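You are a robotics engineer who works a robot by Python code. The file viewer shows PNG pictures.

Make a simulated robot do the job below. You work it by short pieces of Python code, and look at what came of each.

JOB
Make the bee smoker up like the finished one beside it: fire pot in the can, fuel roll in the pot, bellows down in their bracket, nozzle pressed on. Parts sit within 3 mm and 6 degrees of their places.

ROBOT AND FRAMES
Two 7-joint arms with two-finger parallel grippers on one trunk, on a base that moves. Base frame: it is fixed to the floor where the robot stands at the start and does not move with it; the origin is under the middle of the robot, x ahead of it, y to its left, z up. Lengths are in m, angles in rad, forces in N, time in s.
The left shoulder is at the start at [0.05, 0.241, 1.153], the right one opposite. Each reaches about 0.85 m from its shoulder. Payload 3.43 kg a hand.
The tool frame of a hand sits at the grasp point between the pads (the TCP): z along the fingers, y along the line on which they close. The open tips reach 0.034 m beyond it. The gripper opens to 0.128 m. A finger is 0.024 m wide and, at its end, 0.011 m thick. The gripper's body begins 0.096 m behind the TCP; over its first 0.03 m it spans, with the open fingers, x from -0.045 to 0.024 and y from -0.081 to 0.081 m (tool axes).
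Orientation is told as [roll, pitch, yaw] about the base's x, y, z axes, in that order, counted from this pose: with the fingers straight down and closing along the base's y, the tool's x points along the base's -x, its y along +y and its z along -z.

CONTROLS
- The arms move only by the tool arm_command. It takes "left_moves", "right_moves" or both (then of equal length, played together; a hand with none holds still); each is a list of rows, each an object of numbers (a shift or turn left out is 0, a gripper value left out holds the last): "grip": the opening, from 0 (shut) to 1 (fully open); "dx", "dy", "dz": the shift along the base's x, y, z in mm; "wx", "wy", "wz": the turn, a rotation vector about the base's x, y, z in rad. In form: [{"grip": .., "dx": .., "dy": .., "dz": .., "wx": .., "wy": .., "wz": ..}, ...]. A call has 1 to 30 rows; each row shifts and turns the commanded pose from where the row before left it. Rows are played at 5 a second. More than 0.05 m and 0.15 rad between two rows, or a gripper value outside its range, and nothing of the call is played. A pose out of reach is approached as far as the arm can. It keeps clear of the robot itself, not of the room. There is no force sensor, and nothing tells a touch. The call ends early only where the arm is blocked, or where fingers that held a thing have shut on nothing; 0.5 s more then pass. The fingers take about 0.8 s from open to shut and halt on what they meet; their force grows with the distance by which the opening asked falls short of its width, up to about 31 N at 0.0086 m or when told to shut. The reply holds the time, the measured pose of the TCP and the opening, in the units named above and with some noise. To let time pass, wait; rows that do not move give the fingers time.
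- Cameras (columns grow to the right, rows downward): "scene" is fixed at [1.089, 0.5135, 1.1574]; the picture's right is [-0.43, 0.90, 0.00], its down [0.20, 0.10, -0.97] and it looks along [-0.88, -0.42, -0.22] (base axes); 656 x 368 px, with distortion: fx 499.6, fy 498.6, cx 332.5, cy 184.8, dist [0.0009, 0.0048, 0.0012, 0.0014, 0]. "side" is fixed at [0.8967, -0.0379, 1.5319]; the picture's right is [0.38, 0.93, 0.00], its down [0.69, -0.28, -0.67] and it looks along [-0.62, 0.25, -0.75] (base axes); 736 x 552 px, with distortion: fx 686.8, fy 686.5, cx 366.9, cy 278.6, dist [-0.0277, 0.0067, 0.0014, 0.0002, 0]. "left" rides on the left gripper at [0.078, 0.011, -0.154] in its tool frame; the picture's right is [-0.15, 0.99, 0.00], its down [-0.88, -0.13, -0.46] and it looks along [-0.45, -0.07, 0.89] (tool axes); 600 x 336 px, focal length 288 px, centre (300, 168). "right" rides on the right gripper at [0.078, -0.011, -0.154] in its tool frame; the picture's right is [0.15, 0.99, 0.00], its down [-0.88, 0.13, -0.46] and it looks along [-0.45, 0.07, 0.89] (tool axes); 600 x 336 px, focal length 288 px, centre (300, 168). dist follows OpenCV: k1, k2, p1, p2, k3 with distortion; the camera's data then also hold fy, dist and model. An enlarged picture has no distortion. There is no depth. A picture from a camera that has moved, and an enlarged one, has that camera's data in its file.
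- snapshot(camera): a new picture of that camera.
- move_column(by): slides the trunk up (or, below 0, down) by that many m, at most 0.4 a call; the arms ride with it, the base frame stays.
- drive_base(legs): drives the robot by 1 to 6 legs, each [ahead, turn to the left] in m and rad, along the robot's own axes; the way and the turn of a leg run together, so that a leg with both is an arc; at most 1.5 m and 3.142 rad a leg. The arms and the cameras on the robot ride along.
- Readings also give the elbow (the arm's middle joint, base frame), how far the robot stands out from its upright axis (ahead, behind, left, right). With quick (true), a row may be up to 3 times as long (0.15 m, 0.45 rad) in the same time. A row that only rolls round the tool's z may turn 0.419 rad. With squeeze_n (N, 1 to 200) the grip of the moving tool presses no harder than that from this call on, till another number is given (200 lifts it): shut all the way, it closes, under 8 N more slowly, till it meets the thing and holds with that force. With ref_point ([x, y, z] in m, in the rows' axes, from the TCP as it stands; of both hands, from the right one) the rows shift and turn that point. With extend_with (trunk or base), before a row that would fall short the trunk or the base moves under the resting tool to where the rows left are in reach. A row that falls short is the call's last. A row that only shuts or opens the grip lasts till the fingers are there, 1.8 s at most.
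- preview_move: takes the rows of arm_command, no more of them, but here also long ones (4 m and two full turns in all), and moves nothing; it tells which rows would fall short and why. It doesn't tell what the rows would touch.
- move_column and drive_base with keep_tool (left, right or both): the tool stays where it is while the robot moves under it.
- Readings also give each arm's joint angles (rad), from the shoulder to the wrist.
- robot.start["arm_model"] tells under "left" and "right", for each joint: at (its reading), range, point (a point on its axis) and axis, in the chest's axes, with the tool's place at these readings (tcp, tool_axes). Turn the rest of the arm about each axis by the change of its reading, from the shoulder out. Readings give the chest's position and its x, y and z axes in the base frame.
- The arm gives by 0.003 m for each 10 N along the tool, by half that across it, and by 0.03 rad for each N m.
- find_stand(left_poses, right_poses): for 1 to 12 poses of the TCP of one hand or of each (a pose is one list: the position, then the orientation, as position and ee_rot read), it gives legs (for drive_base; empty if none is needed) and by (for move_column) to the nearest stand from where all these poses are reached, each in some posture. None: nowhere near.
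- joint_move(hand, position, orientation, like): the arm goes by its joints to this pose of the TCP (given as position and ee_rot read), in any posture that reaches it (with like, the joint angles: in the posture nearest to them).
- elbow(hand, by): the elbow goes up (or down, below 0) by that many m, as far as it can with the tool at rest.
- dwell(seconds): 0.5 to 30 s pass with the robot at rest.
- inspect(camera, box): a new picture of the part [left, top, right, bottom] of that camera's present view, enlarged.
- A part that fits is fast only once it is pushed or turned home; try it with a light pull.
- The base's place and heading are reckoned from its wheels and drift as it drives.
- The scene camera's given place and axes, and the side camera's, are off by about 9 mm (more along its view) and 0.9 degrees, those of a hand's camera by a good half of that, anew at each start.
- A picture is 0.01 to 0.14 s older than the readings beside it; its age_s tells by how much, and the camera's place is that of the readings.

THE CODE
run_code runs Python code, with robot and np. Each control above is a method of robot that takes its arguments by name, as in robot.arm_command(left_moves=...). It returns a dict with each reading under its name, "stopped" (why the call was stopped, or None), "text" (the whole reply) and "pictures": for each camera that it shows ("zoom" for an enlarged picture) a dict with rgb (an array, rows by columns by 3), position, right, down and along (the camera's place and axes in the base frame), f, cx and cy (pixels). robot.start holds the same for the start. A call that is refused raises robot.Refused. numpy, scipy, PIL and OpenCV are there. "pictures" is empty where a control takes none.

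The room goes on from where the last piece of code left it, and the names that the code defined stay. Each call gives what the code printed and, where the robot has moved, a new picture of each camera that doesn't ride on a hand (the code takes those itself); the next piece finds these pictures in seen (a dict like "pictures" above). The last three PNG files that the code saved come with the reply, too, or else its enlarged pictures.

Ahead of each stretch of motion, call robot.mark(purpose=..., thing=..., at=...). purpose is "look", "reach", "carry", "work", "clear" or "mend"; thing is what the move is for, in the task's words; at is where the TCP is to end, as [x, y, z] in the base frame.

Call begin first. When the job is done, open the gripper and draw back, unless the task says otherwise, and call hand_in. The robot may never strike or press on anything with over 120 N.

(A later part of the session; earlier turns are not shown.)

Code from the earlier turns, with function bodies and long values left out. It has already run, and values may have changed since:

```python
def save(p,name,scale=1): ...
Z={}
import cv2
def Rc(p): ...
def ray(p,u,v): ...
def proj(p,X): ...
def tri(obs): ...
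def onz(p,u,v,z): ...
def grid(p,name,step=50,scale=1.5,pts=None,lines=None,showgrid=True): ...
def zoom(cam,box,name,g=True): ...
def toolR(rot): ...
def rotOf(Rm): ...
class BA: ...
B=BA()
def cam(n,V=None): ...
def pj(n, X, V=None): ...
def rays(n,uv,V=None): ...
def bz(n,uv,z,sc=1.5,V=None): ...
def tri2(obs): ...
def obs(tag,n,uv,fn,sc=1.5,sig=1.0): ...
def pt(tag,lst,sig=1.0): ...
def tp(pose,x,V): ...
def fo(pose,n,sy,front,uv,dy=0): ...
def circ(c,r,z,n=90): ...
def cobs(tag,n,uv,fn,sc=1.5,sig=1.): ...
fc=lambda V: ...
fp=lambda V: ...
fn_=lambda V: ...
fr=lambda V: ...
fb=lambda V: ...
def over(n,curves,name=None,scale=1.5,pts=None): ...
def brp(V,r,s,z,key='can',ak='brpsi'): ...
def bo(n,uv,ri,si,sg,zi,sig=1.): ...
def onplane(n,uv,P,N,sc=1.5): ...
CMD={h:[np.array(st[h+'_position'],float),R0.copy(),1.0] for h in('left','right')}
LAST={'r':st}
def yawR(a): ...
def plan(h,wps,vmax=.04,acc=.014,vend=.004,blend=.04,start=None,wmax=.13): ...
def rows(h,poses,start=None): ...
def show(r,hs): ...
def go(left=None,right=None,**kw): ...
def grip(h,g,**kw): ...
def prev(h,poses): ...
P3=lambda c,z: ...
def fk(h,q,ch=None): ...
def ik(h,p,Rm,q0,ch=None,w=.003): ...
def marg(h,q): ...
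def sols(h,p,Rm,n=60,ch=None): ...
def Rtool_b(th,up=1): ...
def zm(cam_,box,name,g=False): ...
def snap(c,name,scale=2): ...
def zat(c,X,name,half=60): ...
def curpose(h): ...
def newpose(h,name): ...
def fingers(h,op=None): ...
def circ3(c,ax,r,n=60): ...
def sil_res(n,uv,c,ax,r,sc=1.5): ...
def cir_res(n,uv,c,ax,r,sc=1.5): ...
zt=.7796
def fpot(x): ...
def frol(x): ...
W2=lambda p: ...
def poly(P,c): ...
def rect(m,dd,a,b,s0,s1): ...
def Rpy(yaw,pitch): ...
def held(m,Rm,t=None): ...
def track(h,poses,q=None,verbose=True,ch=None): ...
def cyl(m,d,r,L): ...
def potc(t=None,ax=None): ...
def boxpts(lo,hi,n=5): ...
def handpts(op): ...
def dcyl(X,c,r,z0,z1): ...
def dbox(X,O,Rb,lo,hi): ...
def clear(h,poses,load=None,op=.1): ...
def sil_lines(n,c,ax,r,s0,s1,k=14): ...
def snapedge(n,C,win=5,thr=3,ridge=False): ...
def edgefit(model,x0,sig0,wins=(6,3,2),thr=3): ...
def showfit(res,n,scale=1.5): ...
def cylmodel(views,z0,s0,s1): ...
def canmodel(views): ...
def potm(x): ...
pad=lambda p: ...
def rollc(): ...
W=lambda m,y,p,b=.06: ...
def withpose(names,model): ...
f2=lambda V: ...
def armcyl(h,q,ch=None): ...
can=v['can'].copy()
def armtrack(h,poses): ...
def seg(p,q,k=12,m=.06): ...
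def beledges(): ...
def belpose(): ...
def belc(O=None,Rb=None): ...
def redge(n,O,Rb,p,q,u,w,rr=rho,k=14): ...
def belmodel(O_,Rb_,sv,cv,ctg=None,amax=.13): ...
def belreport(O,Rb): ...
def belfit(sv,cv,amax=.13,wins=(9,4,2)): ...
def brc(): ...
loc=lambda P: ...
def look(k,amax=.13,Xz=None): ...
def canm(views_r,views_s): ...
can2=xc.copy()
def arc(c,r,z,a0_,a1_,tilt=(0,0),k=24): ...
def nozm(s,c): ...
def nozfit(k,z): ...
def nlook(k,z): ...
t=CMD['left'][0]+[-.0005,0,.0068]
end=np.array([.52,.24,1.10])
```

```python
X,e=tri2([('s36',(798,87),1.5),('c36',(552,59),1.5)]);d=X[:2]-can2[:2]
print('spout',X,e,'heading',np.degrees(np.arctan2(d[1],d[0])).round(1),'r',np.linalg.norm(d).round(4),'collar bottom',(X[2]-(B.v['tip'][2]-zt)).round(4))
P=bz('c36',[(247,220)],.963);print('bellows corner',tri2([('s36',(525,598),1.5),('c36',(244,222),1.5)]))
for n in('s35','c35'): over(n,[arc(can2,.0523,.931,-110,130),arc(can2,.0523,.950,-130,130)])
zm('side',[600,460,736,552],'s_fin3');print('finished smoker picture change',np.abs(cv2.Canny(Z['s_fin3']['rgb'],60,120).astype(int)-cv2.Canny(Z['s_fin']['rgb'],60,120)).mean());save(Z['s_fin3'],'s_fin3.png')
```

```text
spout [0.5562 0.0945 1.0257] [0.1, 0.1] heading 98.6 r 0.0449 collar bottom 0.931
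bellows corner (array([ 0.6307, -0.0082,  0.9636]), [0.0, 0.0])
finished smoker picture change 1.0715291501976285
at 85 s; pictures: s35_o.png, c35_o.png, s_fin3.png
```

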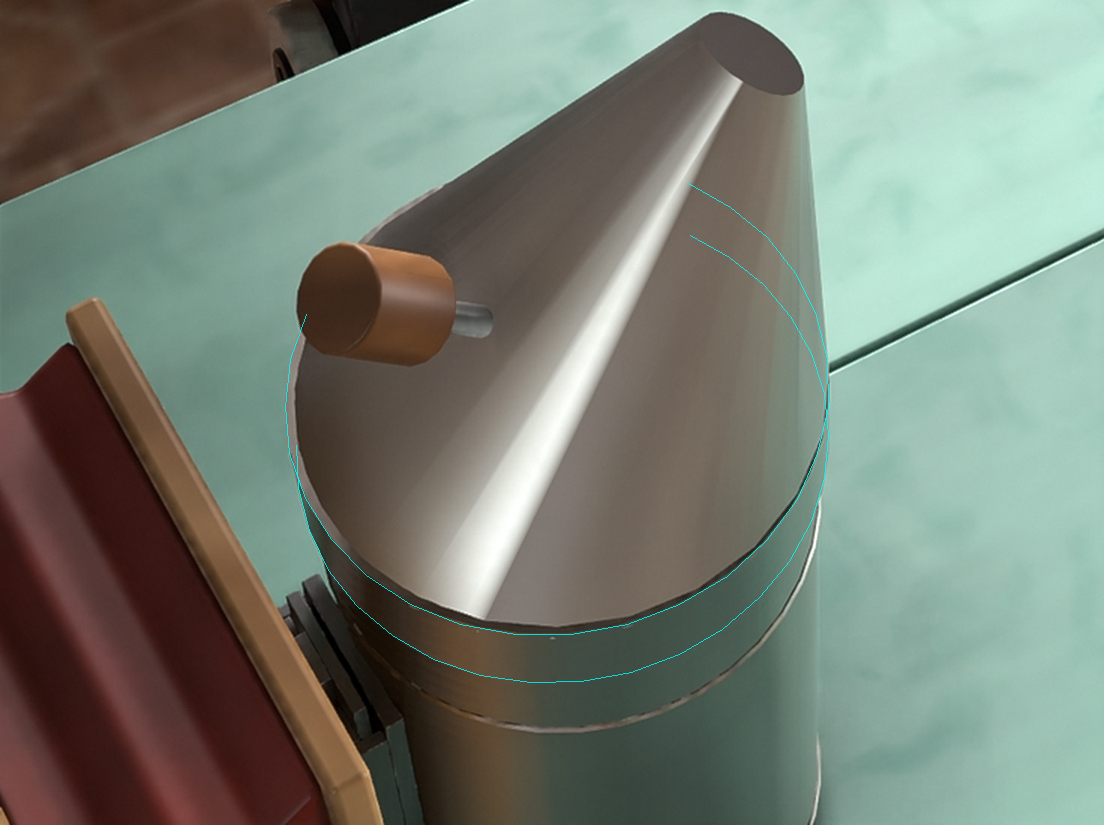

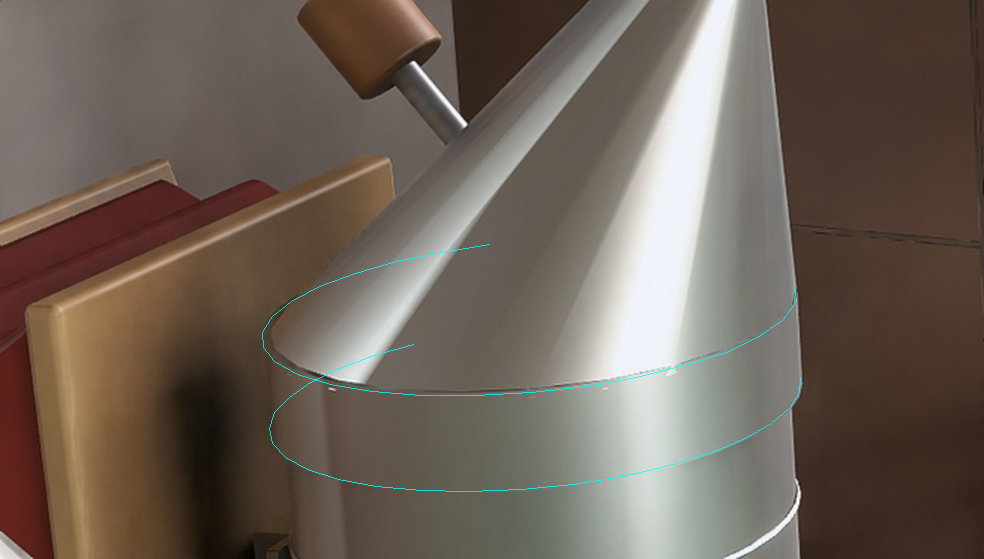

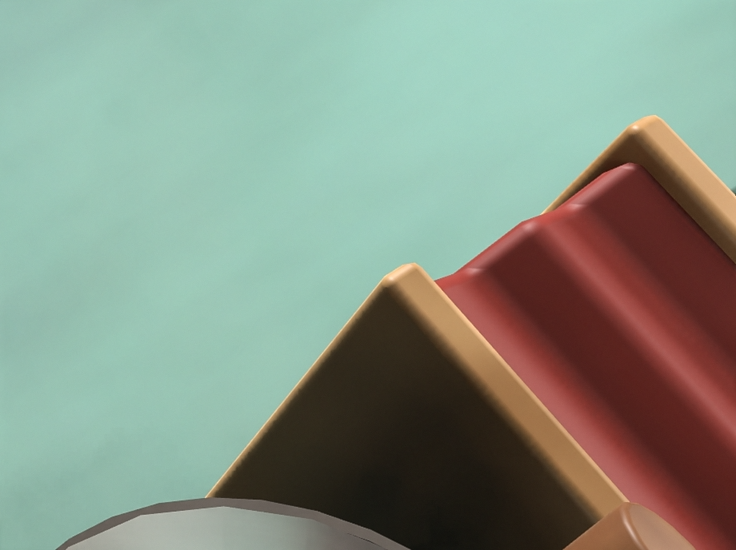

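Request:
hand_in()

```text
Handed in.
```

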